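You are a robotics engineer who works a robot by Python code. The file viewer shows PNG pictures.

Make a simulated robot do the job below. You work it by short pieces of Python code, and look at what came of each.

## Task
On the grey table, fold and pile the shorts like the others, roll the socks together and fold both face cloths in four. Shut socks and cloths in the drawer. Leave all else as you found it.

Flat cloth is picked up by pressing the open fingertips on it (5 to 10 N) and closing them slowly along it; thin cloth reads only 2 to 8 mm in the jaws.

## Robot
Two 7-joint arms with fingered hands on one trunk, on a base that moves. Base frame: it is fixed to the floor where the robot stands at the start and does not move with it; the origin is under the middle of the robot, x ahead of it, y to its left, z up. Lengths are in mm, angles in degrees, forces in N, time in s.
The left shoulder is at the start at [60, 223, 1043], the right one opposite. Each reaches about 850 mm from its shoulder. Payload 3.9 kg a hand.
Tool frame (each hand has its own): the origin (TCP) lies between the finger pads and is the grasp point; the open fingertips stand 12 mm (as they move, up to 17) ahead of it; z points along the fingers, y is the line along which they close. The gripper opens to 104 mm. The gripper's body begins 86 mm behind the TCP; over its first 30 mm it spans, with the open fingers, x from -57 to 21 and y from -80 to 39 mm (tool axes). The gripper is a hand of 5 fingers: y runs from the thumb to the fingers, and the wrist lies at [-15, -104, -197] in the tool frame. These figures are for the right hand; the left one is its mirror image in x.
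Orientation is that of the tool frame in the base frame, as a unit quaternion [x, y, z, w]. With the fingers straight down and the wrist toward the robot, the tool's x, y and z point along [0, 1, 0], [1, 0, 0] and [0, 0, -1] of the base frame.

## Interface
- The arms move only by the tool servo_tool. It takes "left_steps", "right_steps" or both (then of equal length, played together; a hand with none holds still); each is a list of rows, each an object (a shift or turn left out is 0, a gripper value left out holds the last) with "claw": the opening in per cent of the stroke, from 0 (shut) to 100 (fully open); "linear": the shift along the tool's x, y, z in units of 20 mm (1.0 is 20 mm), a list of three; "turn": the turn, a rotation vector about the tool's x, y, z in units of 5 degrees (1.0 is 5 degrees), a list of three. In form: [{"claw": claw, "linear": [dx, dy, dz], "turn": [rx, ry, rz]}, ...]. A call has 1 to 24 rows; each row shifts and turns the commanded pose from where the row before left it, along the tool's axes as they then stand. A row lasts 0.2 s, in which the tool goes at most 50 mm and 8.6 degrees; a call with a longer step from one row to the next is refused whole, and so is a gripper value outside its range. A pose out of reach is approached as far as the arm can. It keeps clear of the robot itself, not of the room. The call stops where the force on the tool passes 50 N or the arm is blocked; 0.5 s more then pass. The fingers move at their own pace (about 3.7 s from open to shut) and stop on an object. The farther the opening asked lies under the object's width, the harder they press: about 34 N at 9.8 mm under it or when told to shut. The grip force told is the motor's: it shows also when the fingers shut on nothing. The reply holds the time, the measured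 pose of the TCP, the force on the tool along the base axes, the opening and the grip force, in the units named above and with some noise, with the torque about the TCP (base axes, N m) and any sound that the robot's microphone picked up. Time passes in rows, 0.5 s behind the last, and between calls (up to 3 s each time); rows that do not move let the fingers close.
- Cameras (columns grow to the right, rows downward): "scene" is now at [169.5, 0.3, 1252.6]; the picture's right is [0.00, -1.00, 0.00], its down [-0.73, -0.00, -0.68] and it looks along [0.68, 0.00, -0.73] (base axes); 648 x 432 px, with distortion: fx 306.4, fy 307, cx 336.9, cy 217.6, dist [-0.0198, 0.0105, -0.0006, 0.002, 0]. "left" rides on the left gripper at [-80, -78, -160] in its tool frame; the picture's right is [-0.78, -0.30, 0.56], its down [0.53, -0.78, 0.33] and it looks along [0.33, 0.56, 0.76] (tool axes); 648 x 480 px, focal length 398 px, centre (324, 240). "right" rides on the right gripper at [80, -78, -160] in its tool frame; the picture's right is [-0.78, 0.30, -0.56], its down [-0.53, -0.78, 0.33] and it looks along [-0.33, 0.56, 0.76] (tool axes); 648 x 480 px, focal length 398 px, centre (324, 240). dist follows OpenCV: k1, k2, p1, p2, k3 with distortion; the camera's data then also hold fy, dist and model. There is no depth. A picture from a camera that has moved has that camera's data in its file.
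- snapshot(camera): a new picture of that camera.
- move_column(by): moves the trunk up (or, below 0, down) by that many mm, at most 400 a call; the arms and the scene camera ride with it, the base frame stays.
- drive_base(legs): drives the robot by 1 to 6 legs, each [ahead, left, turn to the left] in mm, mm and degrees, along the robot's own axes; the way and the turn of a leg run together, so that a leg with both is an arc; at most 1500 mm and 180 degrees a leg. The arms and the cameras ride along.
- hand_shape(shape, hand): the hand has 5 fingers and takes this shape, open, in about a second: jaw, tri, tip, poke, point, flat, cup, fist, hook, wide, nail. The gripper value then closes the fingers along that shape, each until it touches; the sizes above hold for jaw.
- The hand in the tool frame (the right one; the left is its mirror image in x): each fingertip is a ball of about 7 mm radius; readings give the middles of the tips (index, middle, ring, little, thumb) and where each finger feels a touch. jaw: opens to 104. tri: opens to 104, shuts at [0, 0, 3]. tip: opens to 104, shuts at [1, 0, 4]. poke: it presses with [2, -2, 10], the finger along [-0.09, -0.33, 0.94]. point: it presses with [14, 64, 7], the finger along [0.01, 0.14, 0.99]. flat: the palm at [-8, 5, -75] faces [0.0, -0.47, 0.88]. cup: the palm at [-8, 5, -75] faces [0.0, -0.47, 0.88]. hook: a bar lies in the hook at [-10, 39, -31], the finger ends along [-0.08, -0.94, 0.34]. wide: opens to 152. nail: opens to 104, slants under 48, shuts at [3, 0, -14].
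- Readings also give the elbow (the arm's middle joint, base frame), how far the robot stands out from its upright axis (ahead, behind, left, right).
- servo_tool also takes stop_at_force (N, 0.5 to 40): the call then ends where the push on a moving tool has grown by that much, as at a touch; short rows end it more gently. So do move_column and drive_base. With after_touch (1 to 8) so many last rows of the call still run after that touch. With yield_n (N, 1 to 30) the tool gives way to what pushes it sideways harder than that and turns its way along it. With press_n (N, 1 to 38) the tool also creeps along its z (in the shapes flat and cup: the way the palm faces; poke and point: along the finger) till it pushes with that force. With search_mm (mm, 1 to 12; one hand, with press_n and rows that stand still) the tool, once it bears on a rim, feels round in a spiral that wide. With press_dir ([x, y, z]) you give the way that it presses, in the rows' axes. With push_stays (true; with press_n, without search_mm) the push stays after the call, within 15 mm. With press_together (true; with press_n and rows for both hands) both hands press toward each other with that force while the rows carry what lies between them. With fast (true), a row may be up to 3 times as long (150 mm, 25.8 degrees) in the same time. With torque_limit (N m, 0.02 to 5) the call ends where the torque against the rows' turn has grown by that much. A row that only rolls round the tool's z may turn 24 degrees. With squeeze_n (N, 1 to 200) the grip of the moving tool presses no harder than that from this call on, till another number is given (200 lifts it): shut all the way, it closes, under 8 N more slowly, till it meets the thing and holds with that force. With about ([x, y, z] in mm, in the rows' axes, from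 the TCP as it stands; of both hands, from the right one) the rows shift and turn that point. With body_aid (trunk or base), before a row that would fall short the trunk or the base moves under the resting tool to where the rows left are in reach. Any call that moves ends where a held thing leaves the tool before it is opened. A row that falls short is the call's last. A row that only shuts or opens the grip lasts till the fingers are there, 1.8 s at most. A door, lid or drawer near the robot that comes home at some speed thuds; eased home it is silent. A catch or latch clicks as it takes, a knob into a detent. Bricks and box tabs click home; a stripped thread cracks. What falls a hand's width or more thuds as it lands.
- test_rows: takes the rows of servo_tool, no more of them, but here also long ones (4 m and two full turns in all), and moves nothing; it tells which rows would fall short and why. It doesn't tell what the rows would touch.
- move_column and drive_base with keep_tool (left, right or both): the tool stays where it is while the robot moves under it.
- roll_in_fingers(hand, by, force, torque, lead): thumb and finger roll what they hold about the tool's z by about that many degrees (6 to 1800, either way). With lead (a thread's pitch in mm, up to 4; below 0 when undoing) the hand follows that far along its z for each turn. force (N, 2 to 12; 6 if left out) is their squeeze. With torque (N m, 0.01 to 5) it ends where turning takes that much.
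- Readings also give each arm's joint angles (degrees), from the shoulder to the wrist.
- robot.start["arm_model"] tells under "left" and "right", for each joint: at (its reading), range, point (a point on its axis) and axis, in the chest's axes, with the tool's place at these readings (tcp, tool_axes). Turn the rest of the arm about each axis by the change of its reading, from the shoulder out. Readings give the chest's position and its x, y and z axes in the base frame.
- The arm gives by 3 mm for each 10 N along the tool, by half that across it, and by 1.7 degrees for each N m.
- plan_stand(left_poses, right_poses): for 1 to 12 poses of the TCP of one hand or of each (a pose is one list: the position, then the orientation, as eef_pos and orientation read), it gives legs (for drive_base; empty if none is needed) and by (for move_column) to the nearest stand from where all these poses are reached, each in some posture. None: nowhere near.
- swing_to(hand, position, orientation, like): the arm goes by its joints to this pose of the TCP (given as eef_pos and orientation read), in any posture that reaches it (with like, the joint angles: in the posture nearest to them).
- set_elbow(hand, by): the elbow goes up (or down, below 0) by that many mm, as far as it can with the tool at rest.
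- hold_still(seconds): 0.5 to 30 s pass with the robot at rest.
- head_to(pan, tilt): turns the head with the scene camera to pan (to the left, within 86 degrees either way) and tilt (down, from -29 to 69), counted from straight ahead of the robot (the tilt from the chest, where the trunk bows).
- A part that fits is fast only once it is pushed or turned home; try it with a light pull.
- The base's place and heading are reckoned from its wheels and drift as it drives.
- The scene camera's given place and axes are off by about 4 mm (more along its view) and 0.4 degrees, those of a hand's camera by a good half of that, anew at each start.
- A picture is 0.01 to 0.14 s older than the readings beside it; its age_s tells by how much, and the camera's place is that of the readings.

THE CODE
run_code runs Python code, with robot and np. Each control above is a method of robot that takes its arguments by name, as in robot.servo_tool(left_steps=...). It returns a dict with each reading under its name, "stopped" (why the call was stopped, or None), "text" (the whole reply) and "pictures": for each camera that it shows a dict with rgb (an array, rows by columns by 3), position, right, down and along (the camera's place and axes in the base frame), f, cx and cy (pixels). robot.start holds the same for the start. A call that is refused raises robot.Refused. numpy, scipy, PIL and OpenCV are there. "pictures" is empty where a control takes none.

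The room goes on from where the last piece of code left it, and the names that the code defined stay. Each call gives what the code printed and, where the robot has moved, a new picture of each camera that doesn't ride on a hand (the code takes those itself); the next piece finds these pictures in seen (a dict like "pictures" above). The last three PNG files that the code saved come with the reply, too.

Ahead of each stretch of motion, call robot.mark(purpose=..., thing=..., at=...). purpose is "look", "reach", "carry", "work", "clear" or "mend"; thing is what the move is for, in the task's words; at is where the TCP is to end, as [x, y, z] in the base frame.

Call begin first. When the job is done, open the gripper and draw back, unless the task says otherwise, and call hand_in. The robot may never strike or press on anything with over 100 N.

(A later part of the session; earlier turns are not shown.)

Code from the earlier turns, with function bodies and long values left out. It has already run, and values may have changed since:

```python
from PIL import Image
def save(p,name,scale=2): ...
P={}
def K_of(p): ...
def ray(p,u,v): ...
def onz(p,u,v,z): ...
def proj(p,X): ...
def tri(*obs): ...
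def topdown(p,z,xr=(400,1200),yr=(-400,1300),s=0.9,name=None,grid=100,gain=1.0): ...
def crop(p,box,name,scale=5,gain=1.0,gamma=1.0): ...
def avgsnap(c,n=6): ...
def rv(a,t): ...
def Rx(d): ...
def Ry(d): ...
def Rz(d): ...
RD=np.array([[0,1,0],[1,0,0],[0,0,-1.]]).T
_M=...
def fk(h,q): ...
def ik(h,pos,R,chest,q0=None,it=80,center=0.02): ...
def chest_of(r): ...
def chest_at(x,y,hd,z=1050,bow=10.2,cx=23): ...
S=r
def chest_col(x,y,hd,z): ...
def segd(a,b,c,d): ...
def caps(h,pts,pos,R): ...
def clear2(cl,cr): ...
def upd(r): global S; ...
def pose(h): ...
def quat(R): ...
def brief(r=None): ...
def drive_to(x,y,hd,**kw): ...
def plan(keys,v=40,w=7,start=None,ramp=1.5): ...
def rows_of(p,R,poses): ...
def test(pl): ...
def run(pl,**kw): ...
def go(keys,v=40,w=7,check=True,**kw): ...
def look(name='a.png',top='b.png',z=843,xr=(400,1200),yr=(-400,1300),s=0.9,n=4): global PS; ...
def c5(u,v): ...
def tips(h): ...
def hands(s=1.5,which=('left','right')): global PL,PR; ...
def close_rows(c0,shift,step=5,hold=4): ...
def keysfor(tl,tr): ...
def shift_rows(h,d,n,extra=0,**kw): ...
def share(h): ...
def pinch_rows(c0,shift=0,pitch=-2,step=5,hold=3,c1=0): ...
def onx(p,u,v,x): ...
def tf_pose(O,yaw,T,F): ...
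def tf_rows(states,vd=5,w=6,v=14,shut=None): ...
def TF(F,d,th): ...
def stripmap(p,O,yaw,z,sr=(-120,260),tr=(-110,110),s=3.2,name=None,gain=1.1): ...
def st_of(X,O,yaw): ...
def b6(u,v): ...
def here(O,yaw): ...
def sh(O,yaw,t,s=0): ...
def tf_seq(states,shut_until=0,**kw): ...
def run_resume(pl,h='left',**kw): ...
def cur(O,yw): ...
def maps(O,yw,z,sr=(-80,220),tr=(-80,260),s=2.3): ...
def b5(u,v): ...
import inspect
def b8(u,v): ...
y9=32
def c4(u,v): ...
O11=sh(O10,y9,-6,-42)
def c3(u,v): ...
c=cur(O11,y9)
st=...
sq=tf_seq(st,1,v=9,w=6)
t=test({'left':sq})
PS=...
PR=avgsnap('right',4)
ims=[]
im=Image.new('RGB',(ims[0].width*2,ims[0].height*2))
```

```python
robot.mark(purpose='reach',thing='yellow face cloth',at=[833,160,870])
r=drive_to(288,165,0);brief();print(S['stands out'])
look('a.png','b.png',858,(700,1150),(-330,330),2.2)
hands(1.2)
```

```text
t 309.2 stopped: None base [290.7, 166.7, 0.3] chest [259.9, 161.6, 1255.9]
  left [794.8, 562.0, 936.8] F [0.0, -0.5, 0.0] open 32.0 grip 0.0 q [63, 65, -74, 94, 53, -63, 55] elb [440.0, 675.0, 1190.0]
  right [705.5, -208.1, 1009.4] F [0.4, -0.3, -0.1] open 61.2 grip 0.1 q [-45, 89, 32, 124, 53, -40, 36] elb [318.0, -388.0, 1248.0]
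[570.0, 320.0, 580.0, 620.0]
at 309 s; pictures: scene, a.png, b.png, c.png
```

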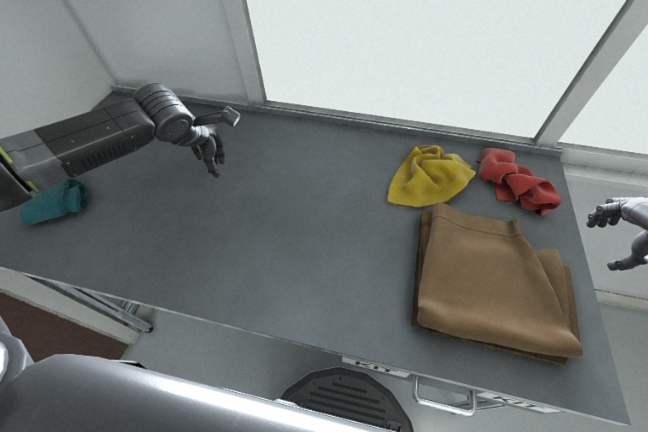

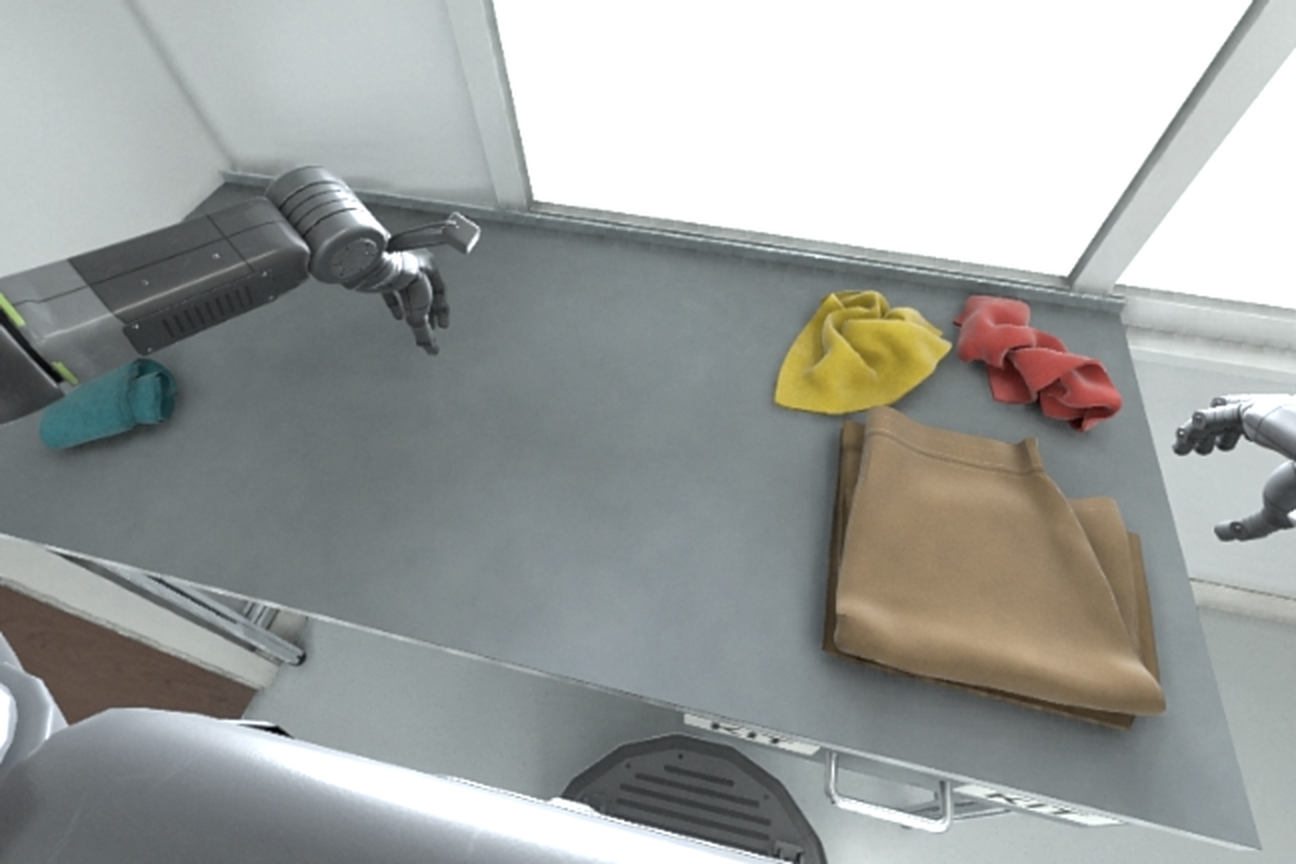

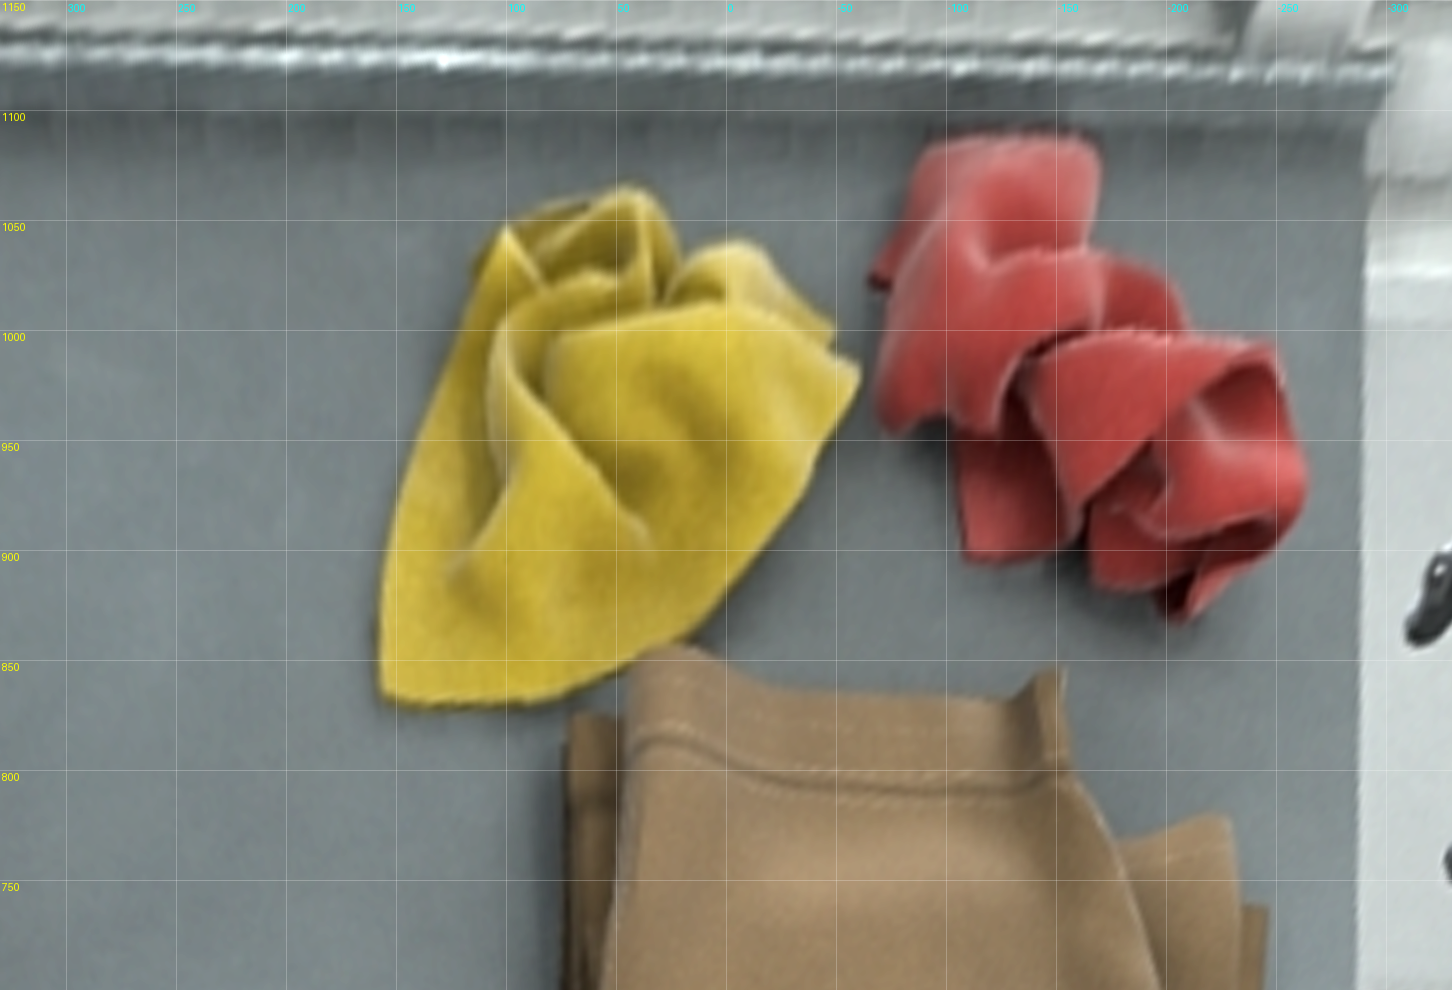

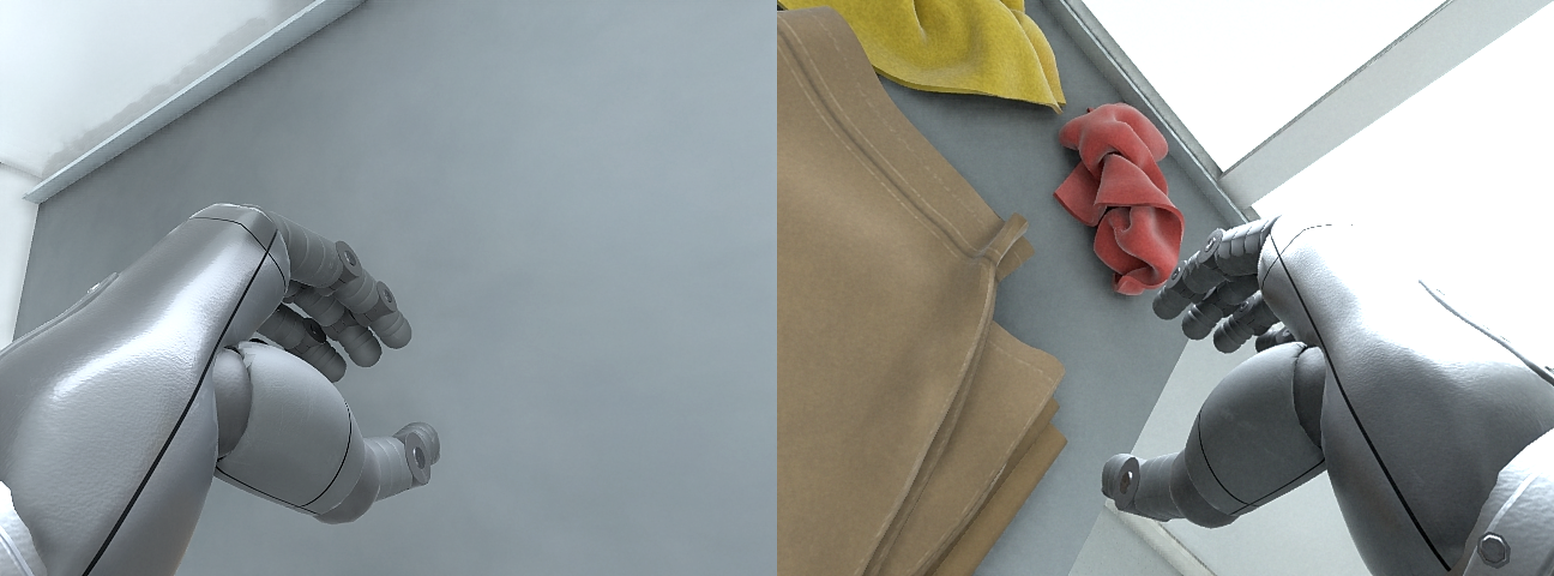

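```python
P['s4']=PS;P['r4']=PR=avgsnap('right',6)
crop(PR,(0,0,280,120),'a.png',5.5,1.5,0.85)
crop(PR,(210,60,360,260),'c.png',5.5,1.5,0.85)
crop(PS,(378,135,570,222),'b.png',8,1.5,0.85)
print(PR['position'])
```

```text
[ 586.6 -141.3 1149.1]
at 309 s; pictures: a.png, c.png, b.png
```

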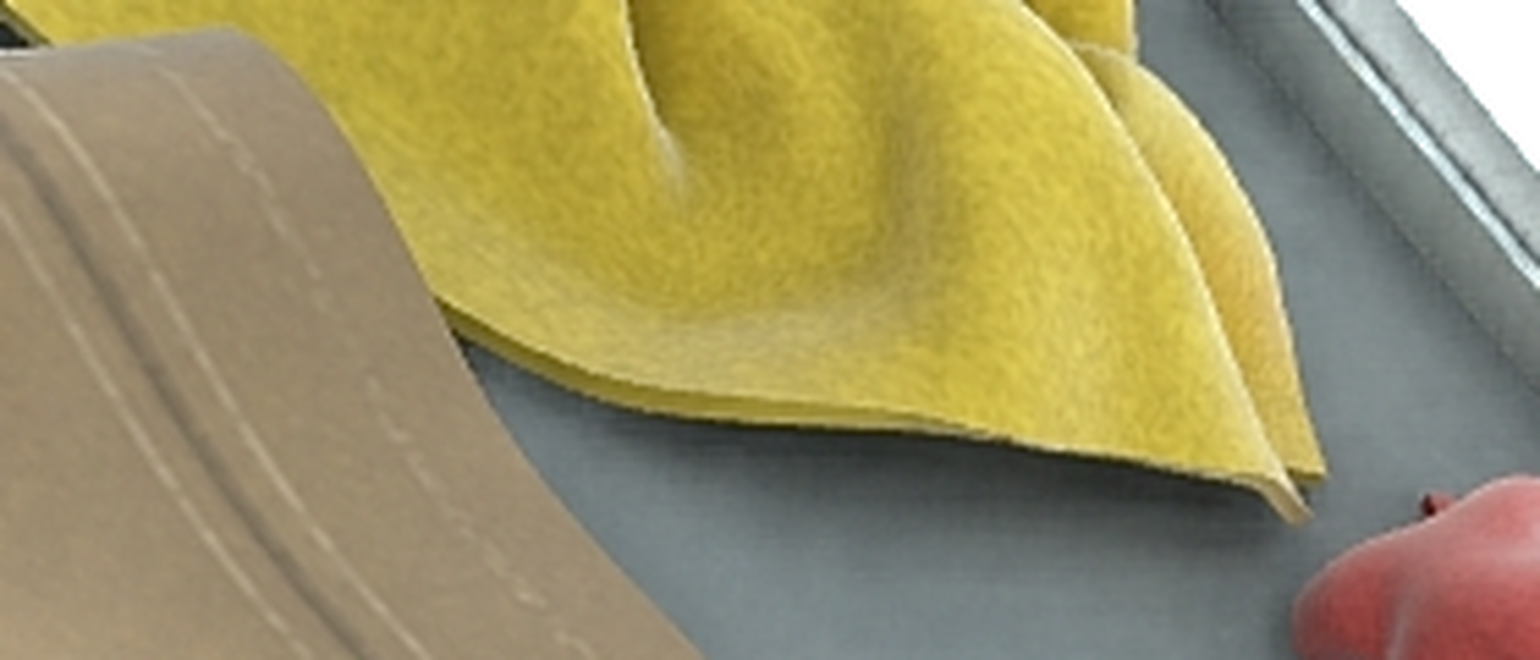

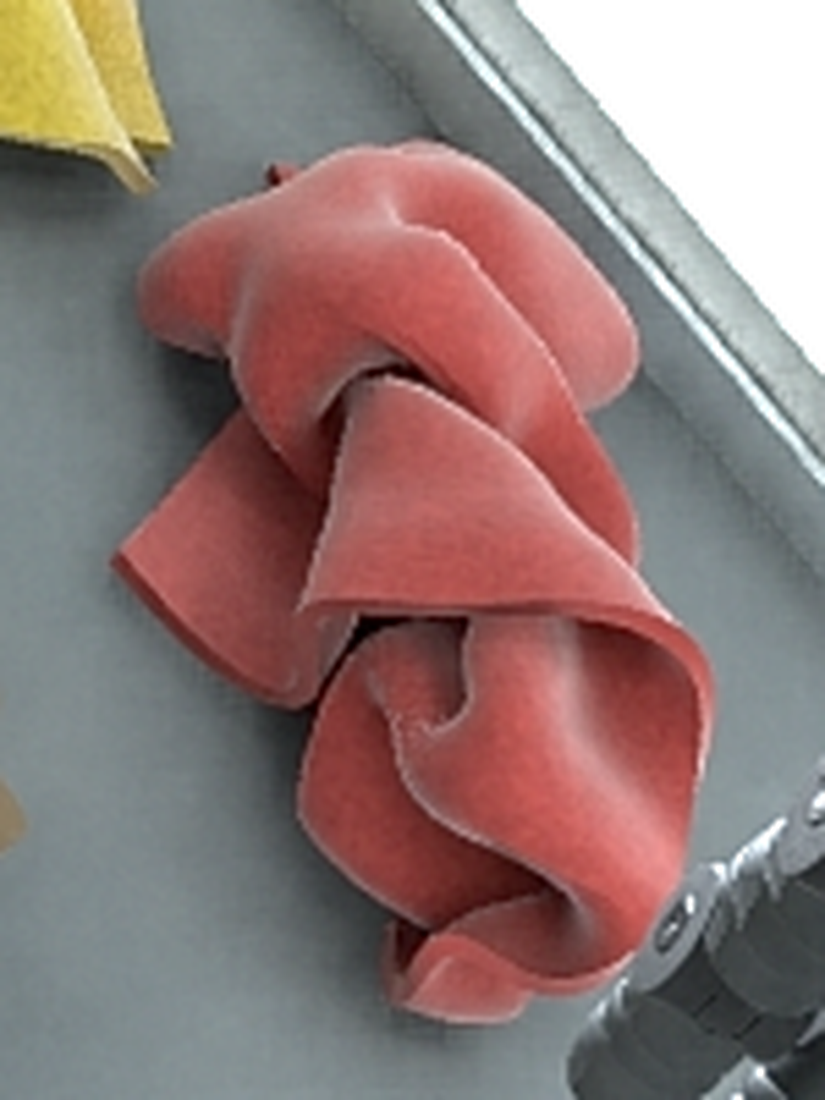

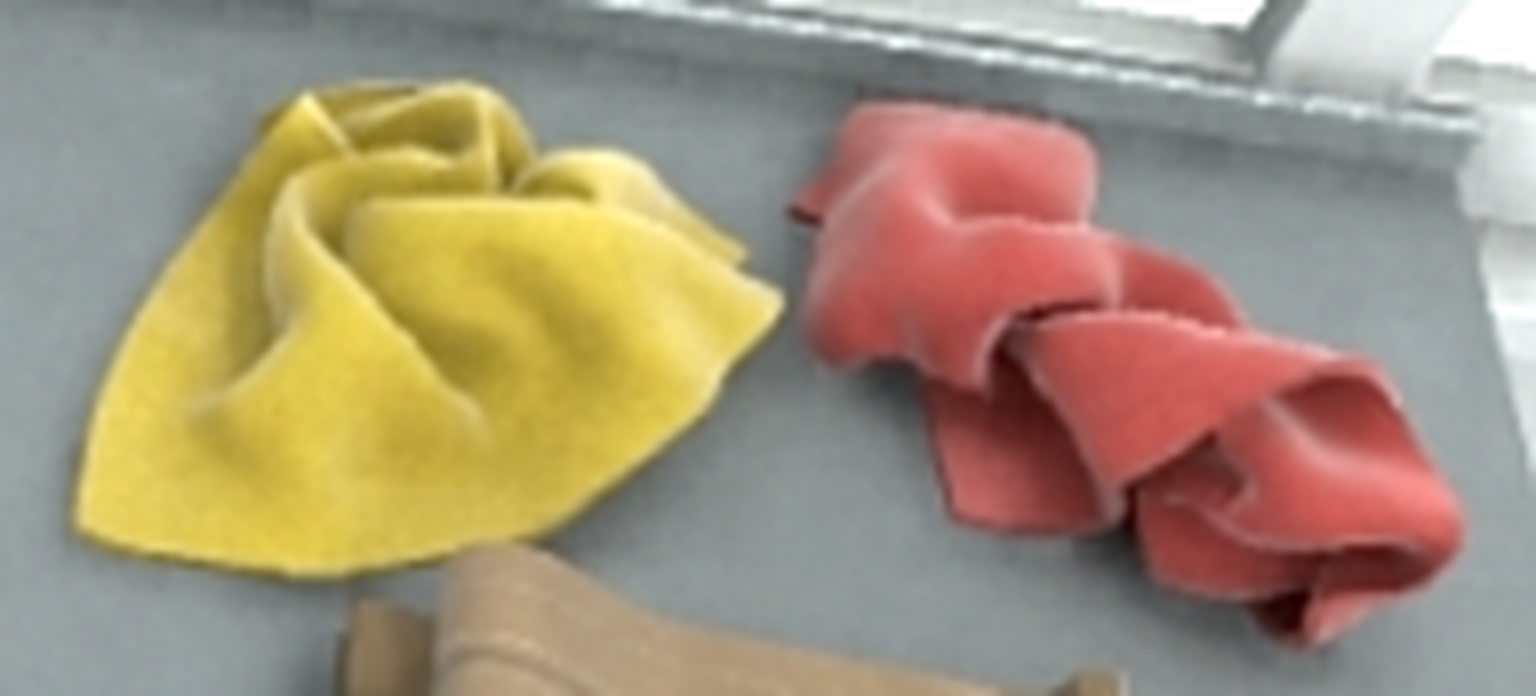

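```python
def bs(u,v): return 378+u/8-0.44,135+v/8-0.44
def ra(u,v): return u/5.5-0.41,v/5.5-0.41
def rc(u,v): return 210+u/5.5-0.41,60+v/5.5-0.41
for nm,a,b in (('B',ra(1305,517),bs(783,298)),('C',ra(1325,470),bs(748,255)),('hem',ra(1000,437),bs(715,395)),('redA',rc(112,560),bs(953,520)),('redB',rc(300,608),bs(1117,492)),('redC',rc(270,172),bs(790,212)),('redD',rc(395,1003),bs(1310,645)),('red top',rc(385,377),bs(1015,325))):
    X,e=tri((PR,*a),(PS,*b));print(nm,X.round(),e)
for z in (853,858):print('A',onz(PS,*bs(78,528),z).round())
# hem outline on z=858..880
for uv in ((78,528),(200,562),(330,578),(450,555),(545,535),(630,462),(715,395),(783,298)): print(uv,onz(PS,*bs(*uv),858).round(),onz(PS,*bs(*uv),875).round())
for uv in ((440,300),(550,365),(660,395),(800,408),(1000,437),(1150,462),(1260,478),(1305,517)): print(uv,onz(PR,*ra(*uv),858).round(),onz(PR,*ra(*uv),875).round())
```

```text
B [979. -60. 862.] [1.5, 1.5]
C [1004.  -52.  856.] [1.9, 1.9]
hem [907. -28. 882.] [1.9, 1.9]
redA [ 902. -112.  852.] [1.4, 1.4]
redB [ 889. -142.  891.] [1.1, 1.1]
redC [1030.  -68.  853.] [1.2, 1.2]
redD [ 863. -205.  866.] [0.3, 0.3]
red top [ 955. -121.  889.] [2.6, 2.6]
A [839. 156. 853.]
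A [835. 156. 858.]
(78, 528) [835. 156. 858.] [821. 157. 875.]
(200, 562) [830. 118. 858.] [816. 120. 875.]
(330, 578) [832.  79. 858.] [818.  81. 875.]
(450, 555) [849.  43. 858.] [835.  47. 875.]
(545, 535) [863.  15. 858.] [848.  19. 875.]
(630, 462) [898. -11. 858.] [883.  -6. 875.]
(715, 395) [933. -38. 858.] [916. -32. 875.]
(783, 298) [981. -61. 858.] [963. -54. 875.]
(440, 300) [855.  35. 858.] [840.  24. 875.]
(550, 365) [862.  20. 858.] [846.  10. 875.]
(660, 395) [875.  10. 858.] [859.   1. 875.]
(800, 408) [898.  -1. 858.] [880.  -9. 875.]
(1000, 437) [932. -19. 858.] [912. -26. 875.]
(1150, 462) [961. -35. 858.] [939. -41. 875.]
(1260, 478) [984. -48. 858.] [961. -53. 875.]
(1305, 517) [987. -59. 858.] [963. -64. 875.]
at 309 s; pictures: none, as the robot has not moved
```

```python
RA=Rz(-4)@RD@Rx(-1)
robot.mark(purpose='reach',thing='yellow face cloth',at=[860,134,870])
r=go({'left':[((830,330,950),Rz(5)@RD,33),((860,136,912),RA,33)]},v=45,w=7);brief()
PL=avgsnap('left',3);PS=avgsnap('scene',3)
crop(PL,(0,0,648,480),'c.png',1.8,1.15,0.85)
maps((860,136),0,855,(-100,140),(-120,100),3.2)
```

```text
t 312.8 stopped: None base [290.7, 166.7, 0.3] chest [260.7, 160.4, 1256.8]
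  left [860.9, 136.9, 912.1] F [-0.4, -0.4, 0.0] open 34.2 grip 0.0 q [66, 9, -81, 74, 32, -70, 66] elb [598.0, 421.0, 1127.0]
  right [706.2, -208.1, 1009.3] F [0.1, -0.1, -0.2] open 61.2 grip 0.1 q [-45, 89, 32, 124, 52, -40, 36] elb [319.0, -388.0, 1250.0]
   left joints allow a turn about the tool's z of : [90.0, -70.0]
at 313 s; pictures: scene, c.png, a.png
```

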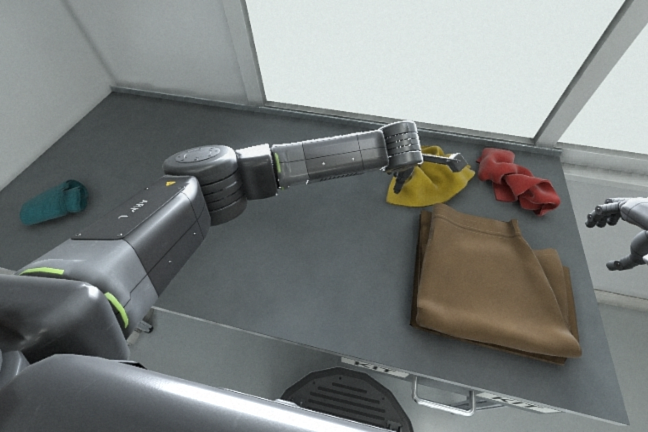

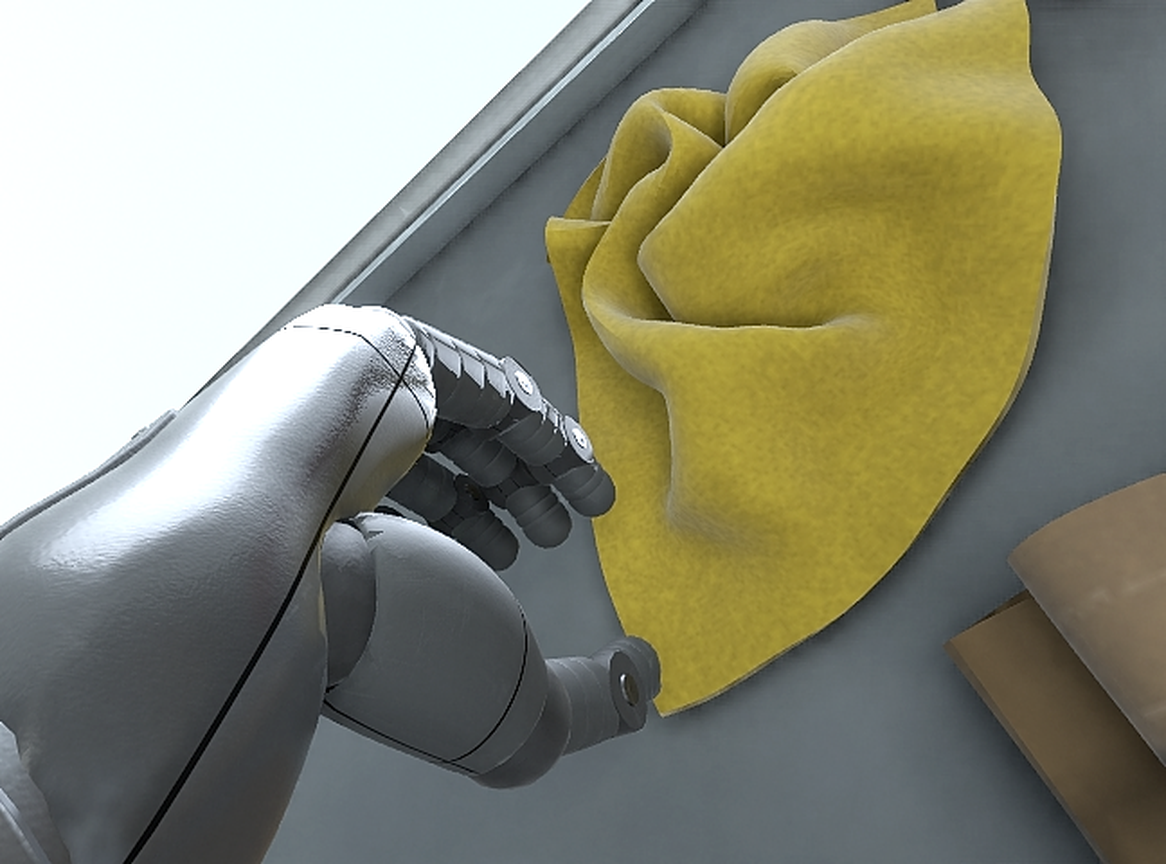

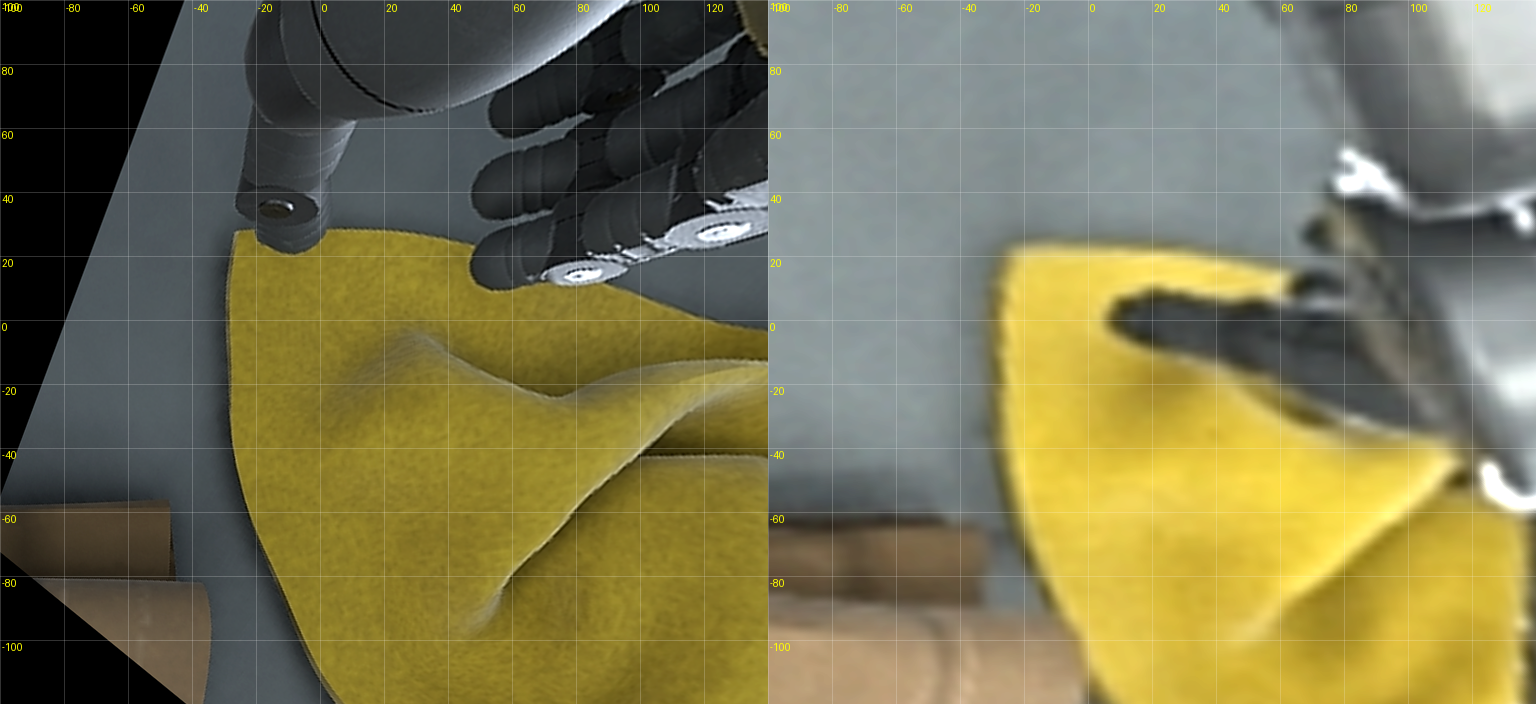

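```python
RA=Rz(0)@RD@Rx(-1)
r=go({'left':[((862,145,870),RA,31)]},v=16)
r=upd(robot.servo_tool(left_steps=[{'claw':31}]*3,press_n=7));brief();print(share('left'),tips('left').round())
r=upd(robot.servo_tool(left_steps=pinch_rows(31,0,-0.5,step=4,hold=3),press_n=7,squeeze_n=20));brief();print(share('left'),S['left_fingertips'])
PL=avgsnap('left',3);crop(PL,(230,150,520,430),'c.png',3.5,1.2,0.85)
```

```text
t 315.1 stopped: None base [290.7, 166.7, 0.3] chest [259.9, 160.4, 1256.9]
  left [861.7, 144.9, 869.7] F [0.0, 0.0, 6.2] open 30.2 grip 0.1 q [63, 8, -83, 69, 28, -67, 70] elb [591.0, 413.0, 1111.0]
  right [705.6, -208.0, 1009.6] F [0.1, 0.1, 0.0] open 61.2 grip 0.1 q [-45, 89, 32, 124, 52, -40, 36] elb [319.0, -388.0, 1250.0]
   left_mean force : [0.08, -0.65, 4.0]
   right_mean force : [0.26, -0.07, -0.01]
   left joints allow a turn about the tool's z of : [90.0, -60.0]
[  8. -10.  -0.] [[884. 139. 866.]
 [886. 155. 866.]
 [884. 173. 870.]
 [886. 187. 882.]
 [838. 145. 866.]]
t 318.6 stopped: None base [290.7, 166.7, 0.3] chest [259.8, 160.4, 1256.8]
  left [861.6, 144.2, 867.8] F [-0.5, -0.5, 6.1] open 9.7 grip 19.7 q [63, 8, -83, 69, 27, -66, 71] elb [590.0, 413.0, 1109.0]
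  right [705.4, -208.1, 1009.6] F [0.1, 0.0, 0.1] open 61.2 grip 0.1 q [-45, 89, 32, 124, 52, -40, 36] elb [319.0, -388.0, 1250.0]
   left_mean force : [-0.5, 0.04, 7.15]
   right_mean force : [0.23, -0.02, -0.02]
   left joints allow a turn about the tool's z of : [90.0, -60.0]
[ 4. 11. -1.] [[-4.4, 11.7, 3.6], [10.7, 10.2, 2.7], [28.0, 8.6, -0.4], [43.3, 9.0, -12.3], [-1.5, -4.1, -0.1]]
at 319 s; pictures: scene, c.png
```

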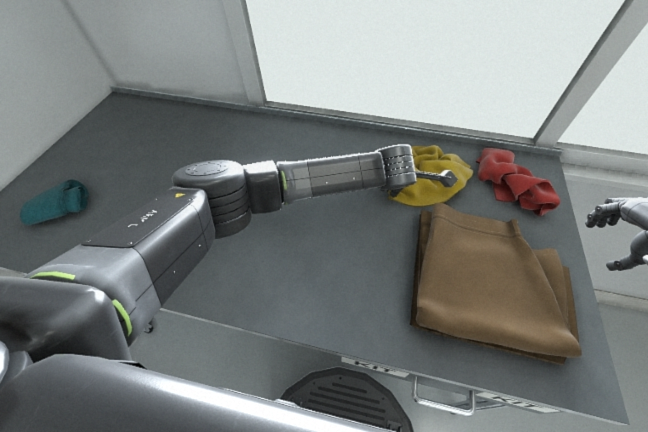

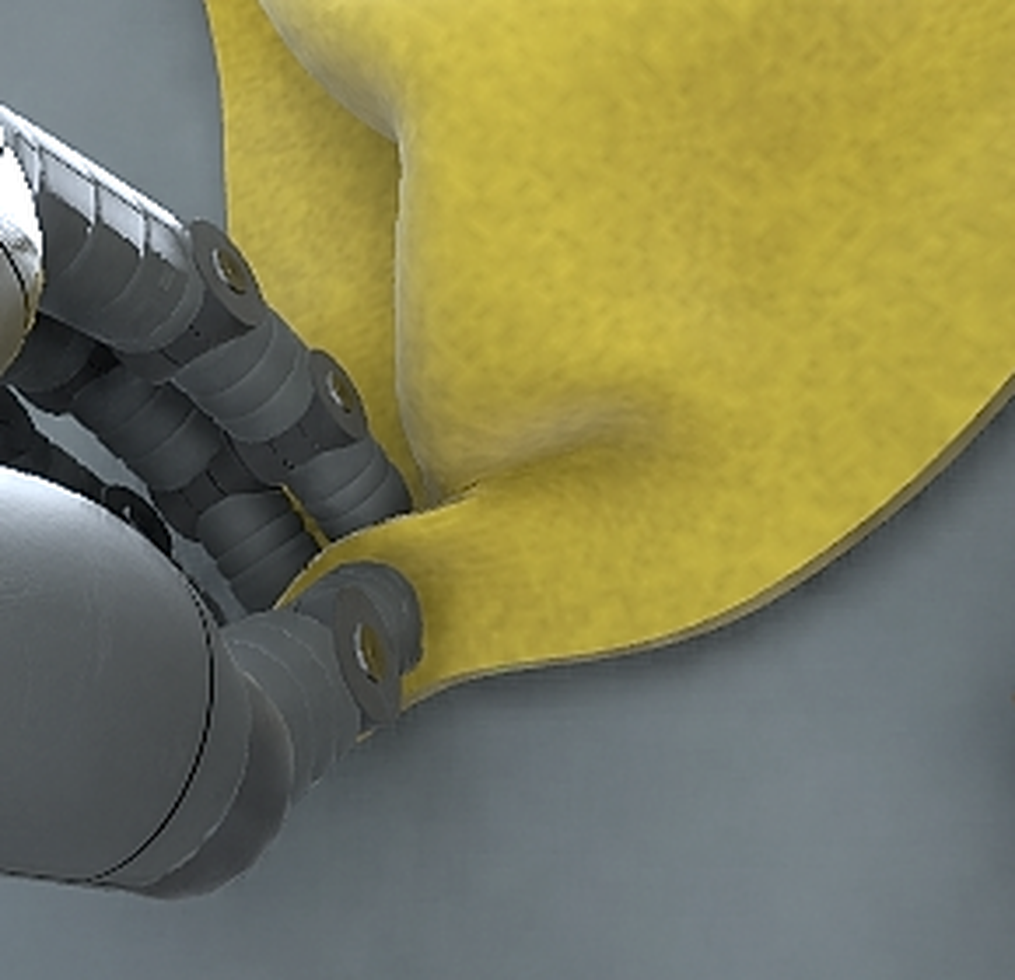

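```python
robot.mark(purpose='carry',thing='yellow face cloth',at=[790,490,890])
pR,RR=pose('right')
keys={'left':[((864,160,884),RA,0),((866,270,888),RA,0),((790,490,890),RA,0)],
      'right':[(pR+[2,12,0],RR,50),((735,-110,1008),Rz(18)@Ry(-6)@RD,45),((770,90,975),Rz(10)@RD,40)]}
r=go(keys,v=[14,26,30],w=6);brief()
look('a.png','b.png',858,(620,1120),(0,620),2.2)
hands(1.2)
```

```text
Traceback (most recent call last):
  File "code95", line 5, in <module>
    r=go(keys,v=[14,26,30],w=6);brief()
  File "code11", line 85, in go
    if isinstance(t,dict): raise Exception(str(t))
                           ^^^^^^^^^^^^^^^^^^^^^^^
Exception: {'right hand would fall short': 'row 14, 15, 16 (row 14: joint 1, 2 at its end (1 is at the shoulder); short by 19.0 mm and 1.0 degrees; another posture of the arm reaches the last pose; with body_aid the robot looks for a place from which the rows are in reach)'}
at 319 s; pictures: scene
```

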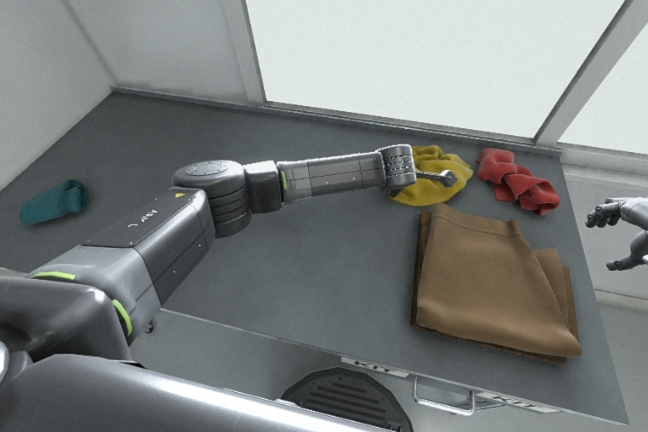

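```python
for h in ('left','right'): print(h,_M[h]['rng'].tolist(),np.round(_M[h]['at']))
ch=chest_of(S)
qR=np.array(S['right_joint angles'])
rng=np.random.default_rng(0)
def sols(h,pos,R,ch,n=40):
    out=[];m=_M[h]
    for i in range(n):
        q0=m['rng'][:,0]+(m['rng'][:,1]-m['rng'][:,0])*rng.uniform(0.1,0.9,7)
        q,e,pts=ik(h,pos,R,ch,q0)
        if e<2 and all(np.abs(q-o[0]).max()>20 for o in out): out.append((q,pts[3]))
    return out
for pos,R in (((770,90,975),Rz(10)@RD),((820,210,870),Rz(10)@RD),((650,180,870),Rz(5)@RD),((850,180,1160),Rz(5)@RD)):
    print(pos)
    for q,e in sols('right',pos,R,ch,25): print('  ',q.round(),e.round())
```

```text
left [[-66.0, 170.0], [-23.0, 147.0], [-147.0, 147.0], [2.0, 144.0], [-164.0, 164.0], [-115.0, 115.0], [-172.0, 172.0]] [ 64.  52. -37. 120.  51. -97.  46.]
right [[-66.0, 170.0], [-23.0, 147.0], [-147.0, 147.0], [2.0, 144.0], [-164.0, 164.0], [-115.0, 115.0], [-172.0, 172.0]] [  99.   50.  -69.  128. -114.   97. -108.]
(770, 90, 975)
   [  63.   33.  -73.  109. -143.   81. -118.] [ 558. -222. 1132.]
   [ 103.   28. -122.  109. -130.   55.  -89.] [ 592. -200. 1313.]
   [ 64.  33. -74. 109.  37. -80.  62.] [ 559. -223. 1136.]
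   [ 24. -10. -14. 109.  -7. -98.   3.] [450.   1. 972.]
   [  98.   31. -115.  109.   49.  -59.   86.] [ 590. -212. 1286.]
   [ 46.  25. -51. 109.  26. -90.  46.] [ 528. -184. 1056.]
(820, 210, 870)
   [ 55.   8. -73.  76.  22. -70.  58.] [ 569.  -86. 1072.]
   [ 31. -11. -31.  76.  -8. -74.  24.] [477.  13. 991.]
   [  76.    8. -106.   76.   41.  -58.   80.] [ 615.  -87. 1173.]
   [  71.    9.  -98.   76. -143.   61. -105.] [ 608.  -92. 1149.]
(650, 180, 870)
   [  87.    8. -126.  113. -145.   75.  -58.] [ 625.  -88. 1230.]
   [ -1. -12. -35. 113. -26. -85.  22.] [311.  16. 938.]
   [  72.   16. -110.  113.   27.  -84.  106.] [ 602. -130. 1150.]
   [ 48.  19. -85. 113.  13. -93.  83.] [ 537. -146. 1046.]
   [   8.   -2.  -43.  113.  161.   90. -146.] [356. -38. 934.]
(850, 180, 1160)
   [ 114.   11. -107.   80.  -99.   66. -112.] [ 598. -107. 1384.]
   [  63.  -15.  -21.   80.   -1. -109.   22.] [ 587.   33. 1132.]
   [  94.   12.  -77.   80. -121.   86. -119.] [ 623. -110. 1283.]
   [  76.    3.  -49.   80.   33. -102.   46.] [ 620.  -62. 1190.]
   [ 118.   10. -113.   80.   86.  -62.   69.] [ 590.  -99. 1404.]
   [ 91.  11. -73.  80.  55. -89.  59.] [ 624. -106. 1268.]
at 319 s; pictures: none, as the robot has not moved
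```

```python
robot.mark(purpose='carry',thing='yellow face cloth',at=[790,490,890])
r=go({'left':keys['left']},v=[14,26,30],w=6);brief()
look('a.png','b.png',858,(620,1120),(0,620),2.2)
hands(1.5,('left',))
```

```text
t 323.0 stopped: None base [290.7, 166.7, 0.3] chest [259.9, 162.5, 1256.7]
  left [790.1, 491.0, 886.3] F [-0.1, -0.6, 0.0] open 6.1 grip 20.1 q [57, 62, -78, 99, 41, -47, 53] elb [441.0, 668.0, 1168.0]
  right [705.6, -207.3, 1009.8] F [0.4, -0.1, -0.3] open 61.2 grip 0.0 q [-45, 89, 32, 124, 52, -40, 36] elb [318.0, -388.0, 1249.0]
   left joints allow a turn about the tool's z of : [170.0, -150.0]
at 323 s; pictures: scene, a.png, b.png, c.png
```

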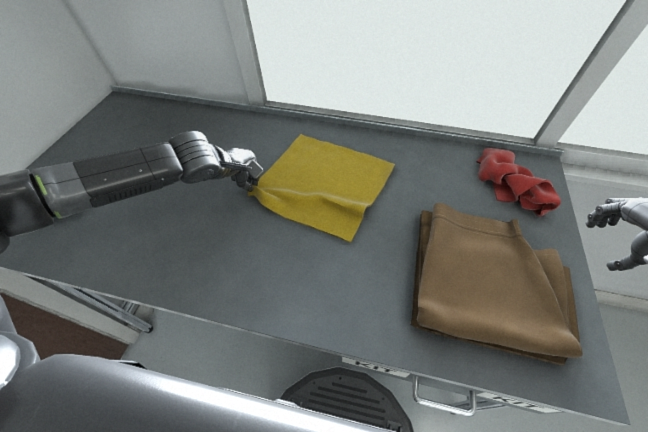

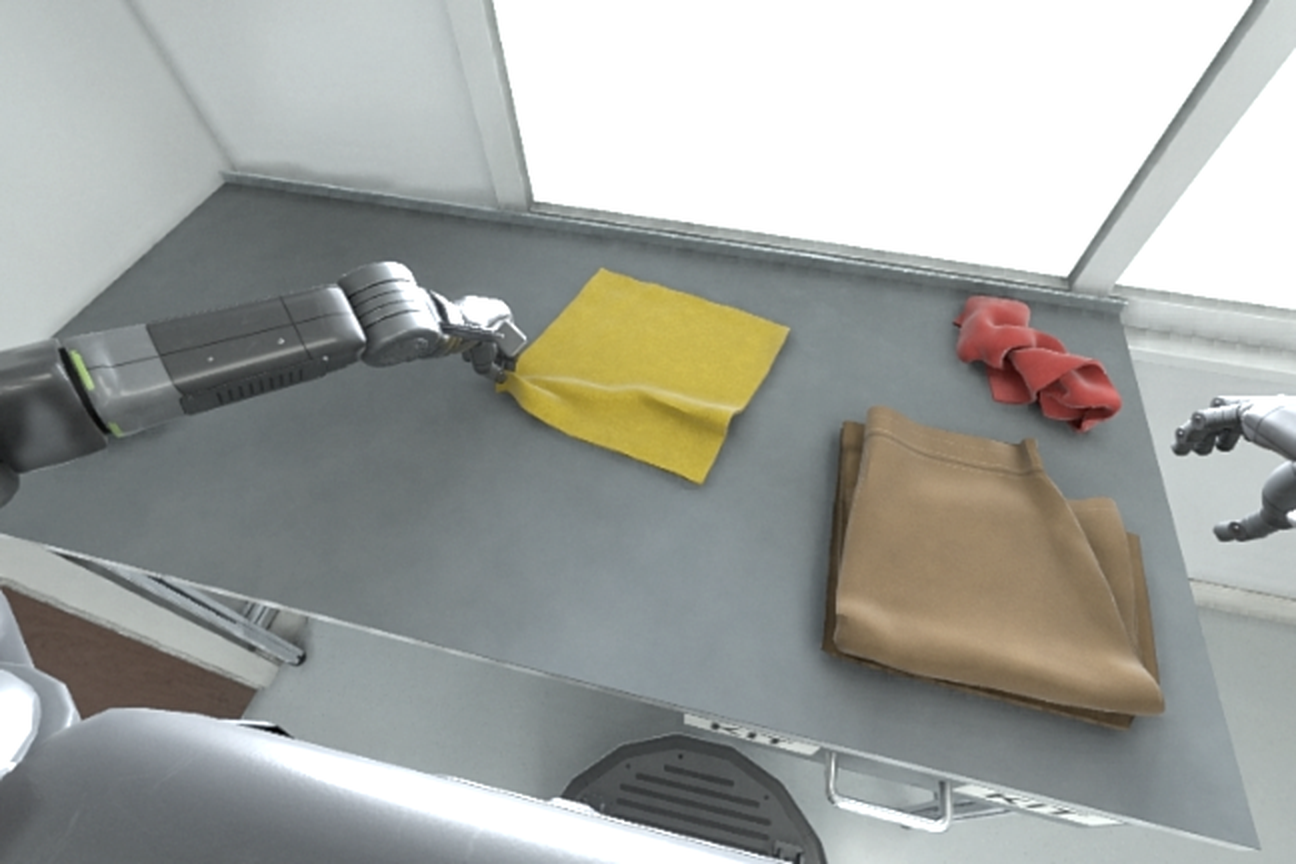

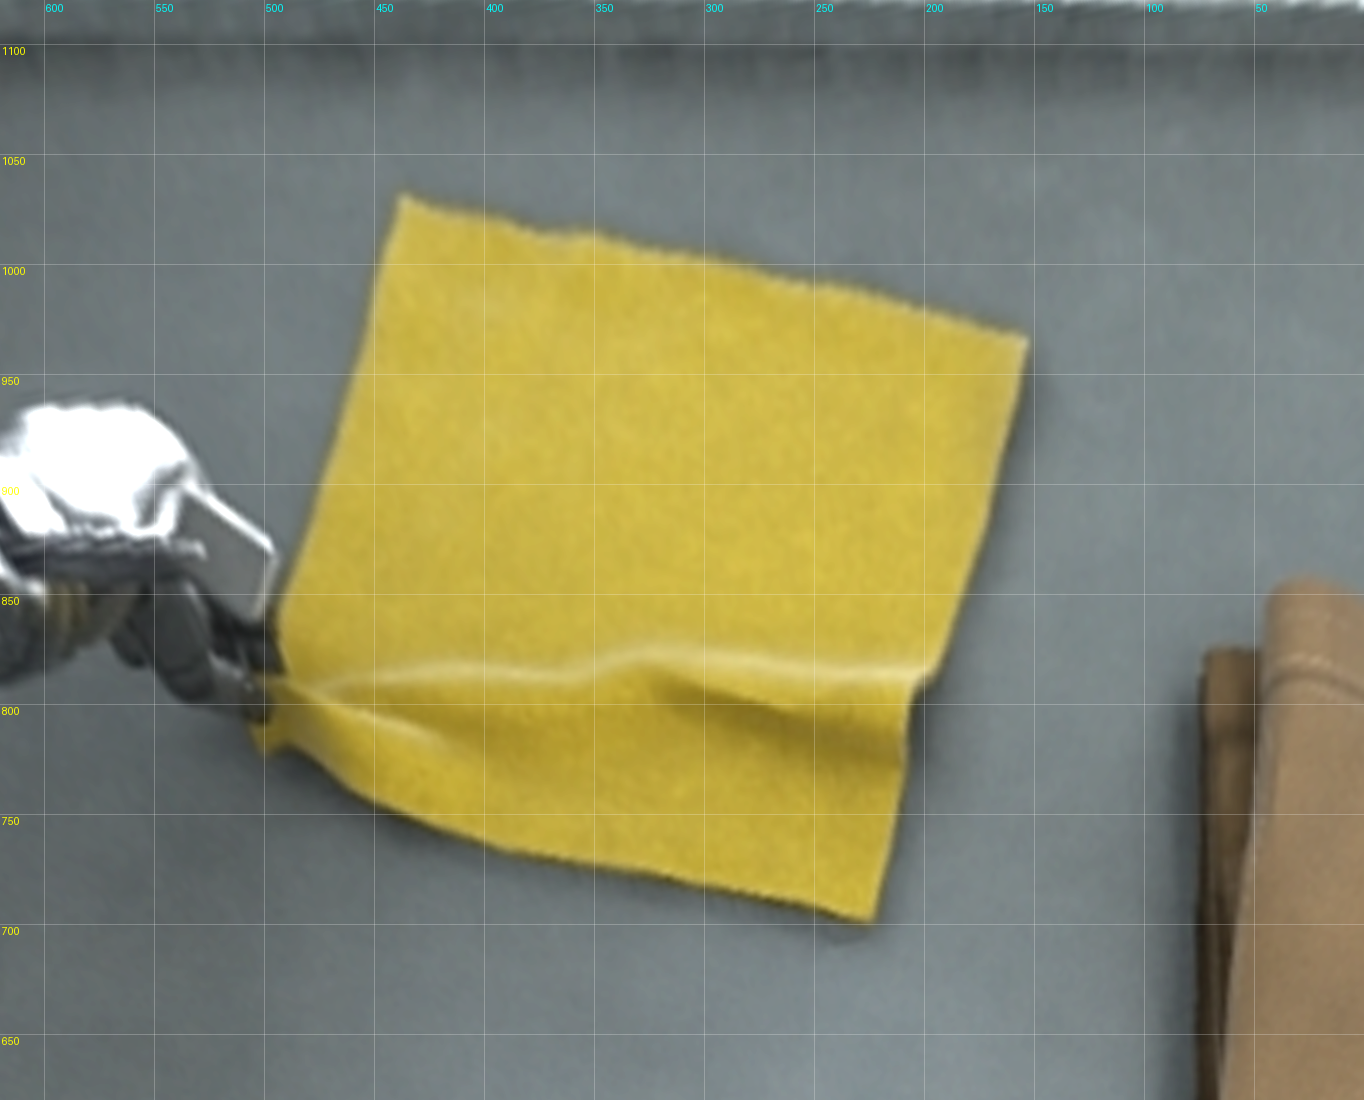

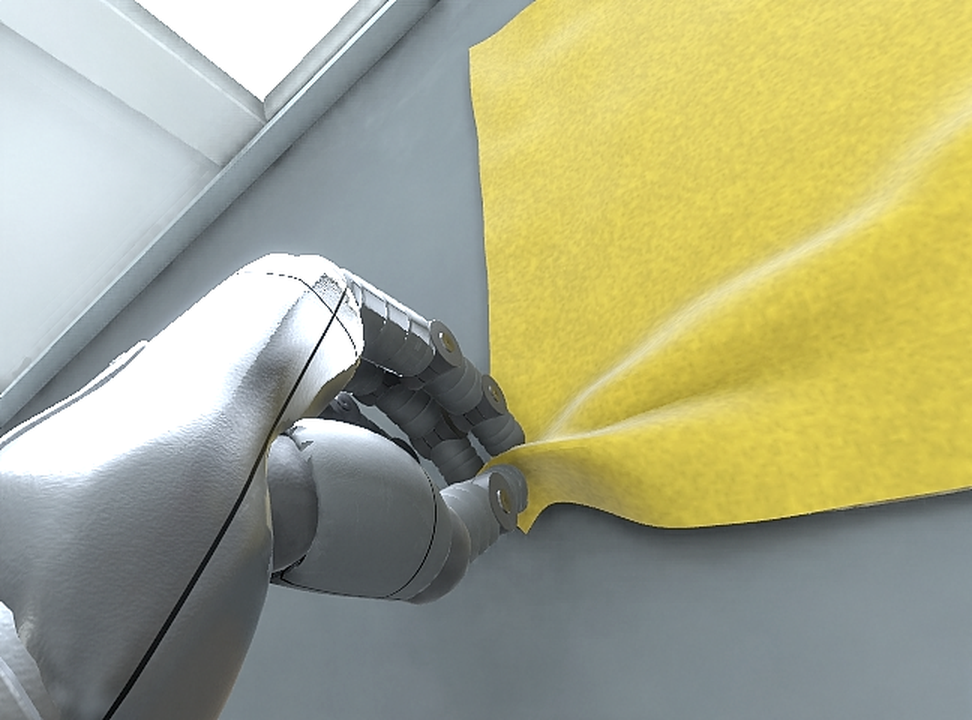

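```python
ch=chest_of(S);yw=-13.6;Rw=Rz(yw)@RD@Rx(-1)
uu=Rz(yw)@[1,0,0.];vv=Rz(yw)@[0,1,0.]
pr=np.array([840,208,965.])
q1,e,pts=ik('right',pr,Rw,ch,[72,15,-85,90,40,-70,60]);print(q1.round(),e,pts[3].round())
q0=np.array(S['right_joint angles']);qL=np.array(S['left_joint angles'])
def world(h,q,ch):
    p,R,pts,_=fk(h,q);return ch[1]@p+ch[0],ch[1]@R,pts@ch[1].T+ch[0]
pl_,Rl_,ptl=world('left',qL,ch);cl=caps('left',ptl,pl_,Rl_)
for f in np.linspace(0,1,11):
    p,R,pts=world('right',q0+(q1-q0)*f,ch);print(round(f,1),p.round(),R[:,2].round(2),'elb',pts[3].round(),'wr',pts[5].round(),round(clear2(cl,caps('right',pts,p,R))))
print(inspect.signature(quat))
```

```text
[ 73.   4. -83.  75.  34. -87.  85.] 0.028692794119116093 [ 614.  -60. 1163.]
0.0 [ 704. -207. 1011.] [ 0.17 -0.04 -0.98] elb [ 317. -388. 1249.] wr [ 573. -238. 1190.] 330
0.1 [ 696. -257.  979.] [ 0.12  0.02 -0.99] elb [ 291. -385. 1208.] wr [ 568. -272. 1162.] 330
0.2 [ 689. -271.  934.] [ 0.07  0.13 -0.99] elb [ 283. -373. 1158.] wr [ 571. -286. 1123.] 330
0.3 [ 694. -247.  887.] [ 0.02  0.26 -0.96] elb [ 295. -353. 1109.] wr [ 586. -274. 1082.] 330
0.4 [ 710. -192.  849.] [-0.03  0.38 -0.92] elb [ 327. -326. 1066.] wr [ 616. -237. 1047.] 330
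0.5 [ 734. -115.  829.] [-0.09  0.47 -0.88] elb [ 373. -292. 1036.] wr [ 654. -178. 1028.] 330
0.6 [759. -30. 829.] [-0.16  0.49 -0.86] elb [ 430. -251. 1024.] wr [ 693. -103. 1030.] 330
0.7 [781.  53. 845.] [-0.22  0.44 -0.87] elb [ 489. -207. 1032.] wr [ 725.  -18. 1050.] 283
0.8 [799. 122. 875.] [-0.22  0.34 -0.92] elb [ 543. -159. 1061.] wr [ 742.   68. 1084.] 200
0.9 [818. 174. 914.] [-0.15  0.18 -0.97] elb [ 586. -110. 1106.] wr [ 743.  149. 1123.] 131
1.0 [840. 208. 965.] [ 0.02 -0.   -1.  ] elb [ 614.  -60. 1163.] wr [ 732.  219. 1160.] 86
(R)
at 323 s; pictures: none, as the robot has not moved
```

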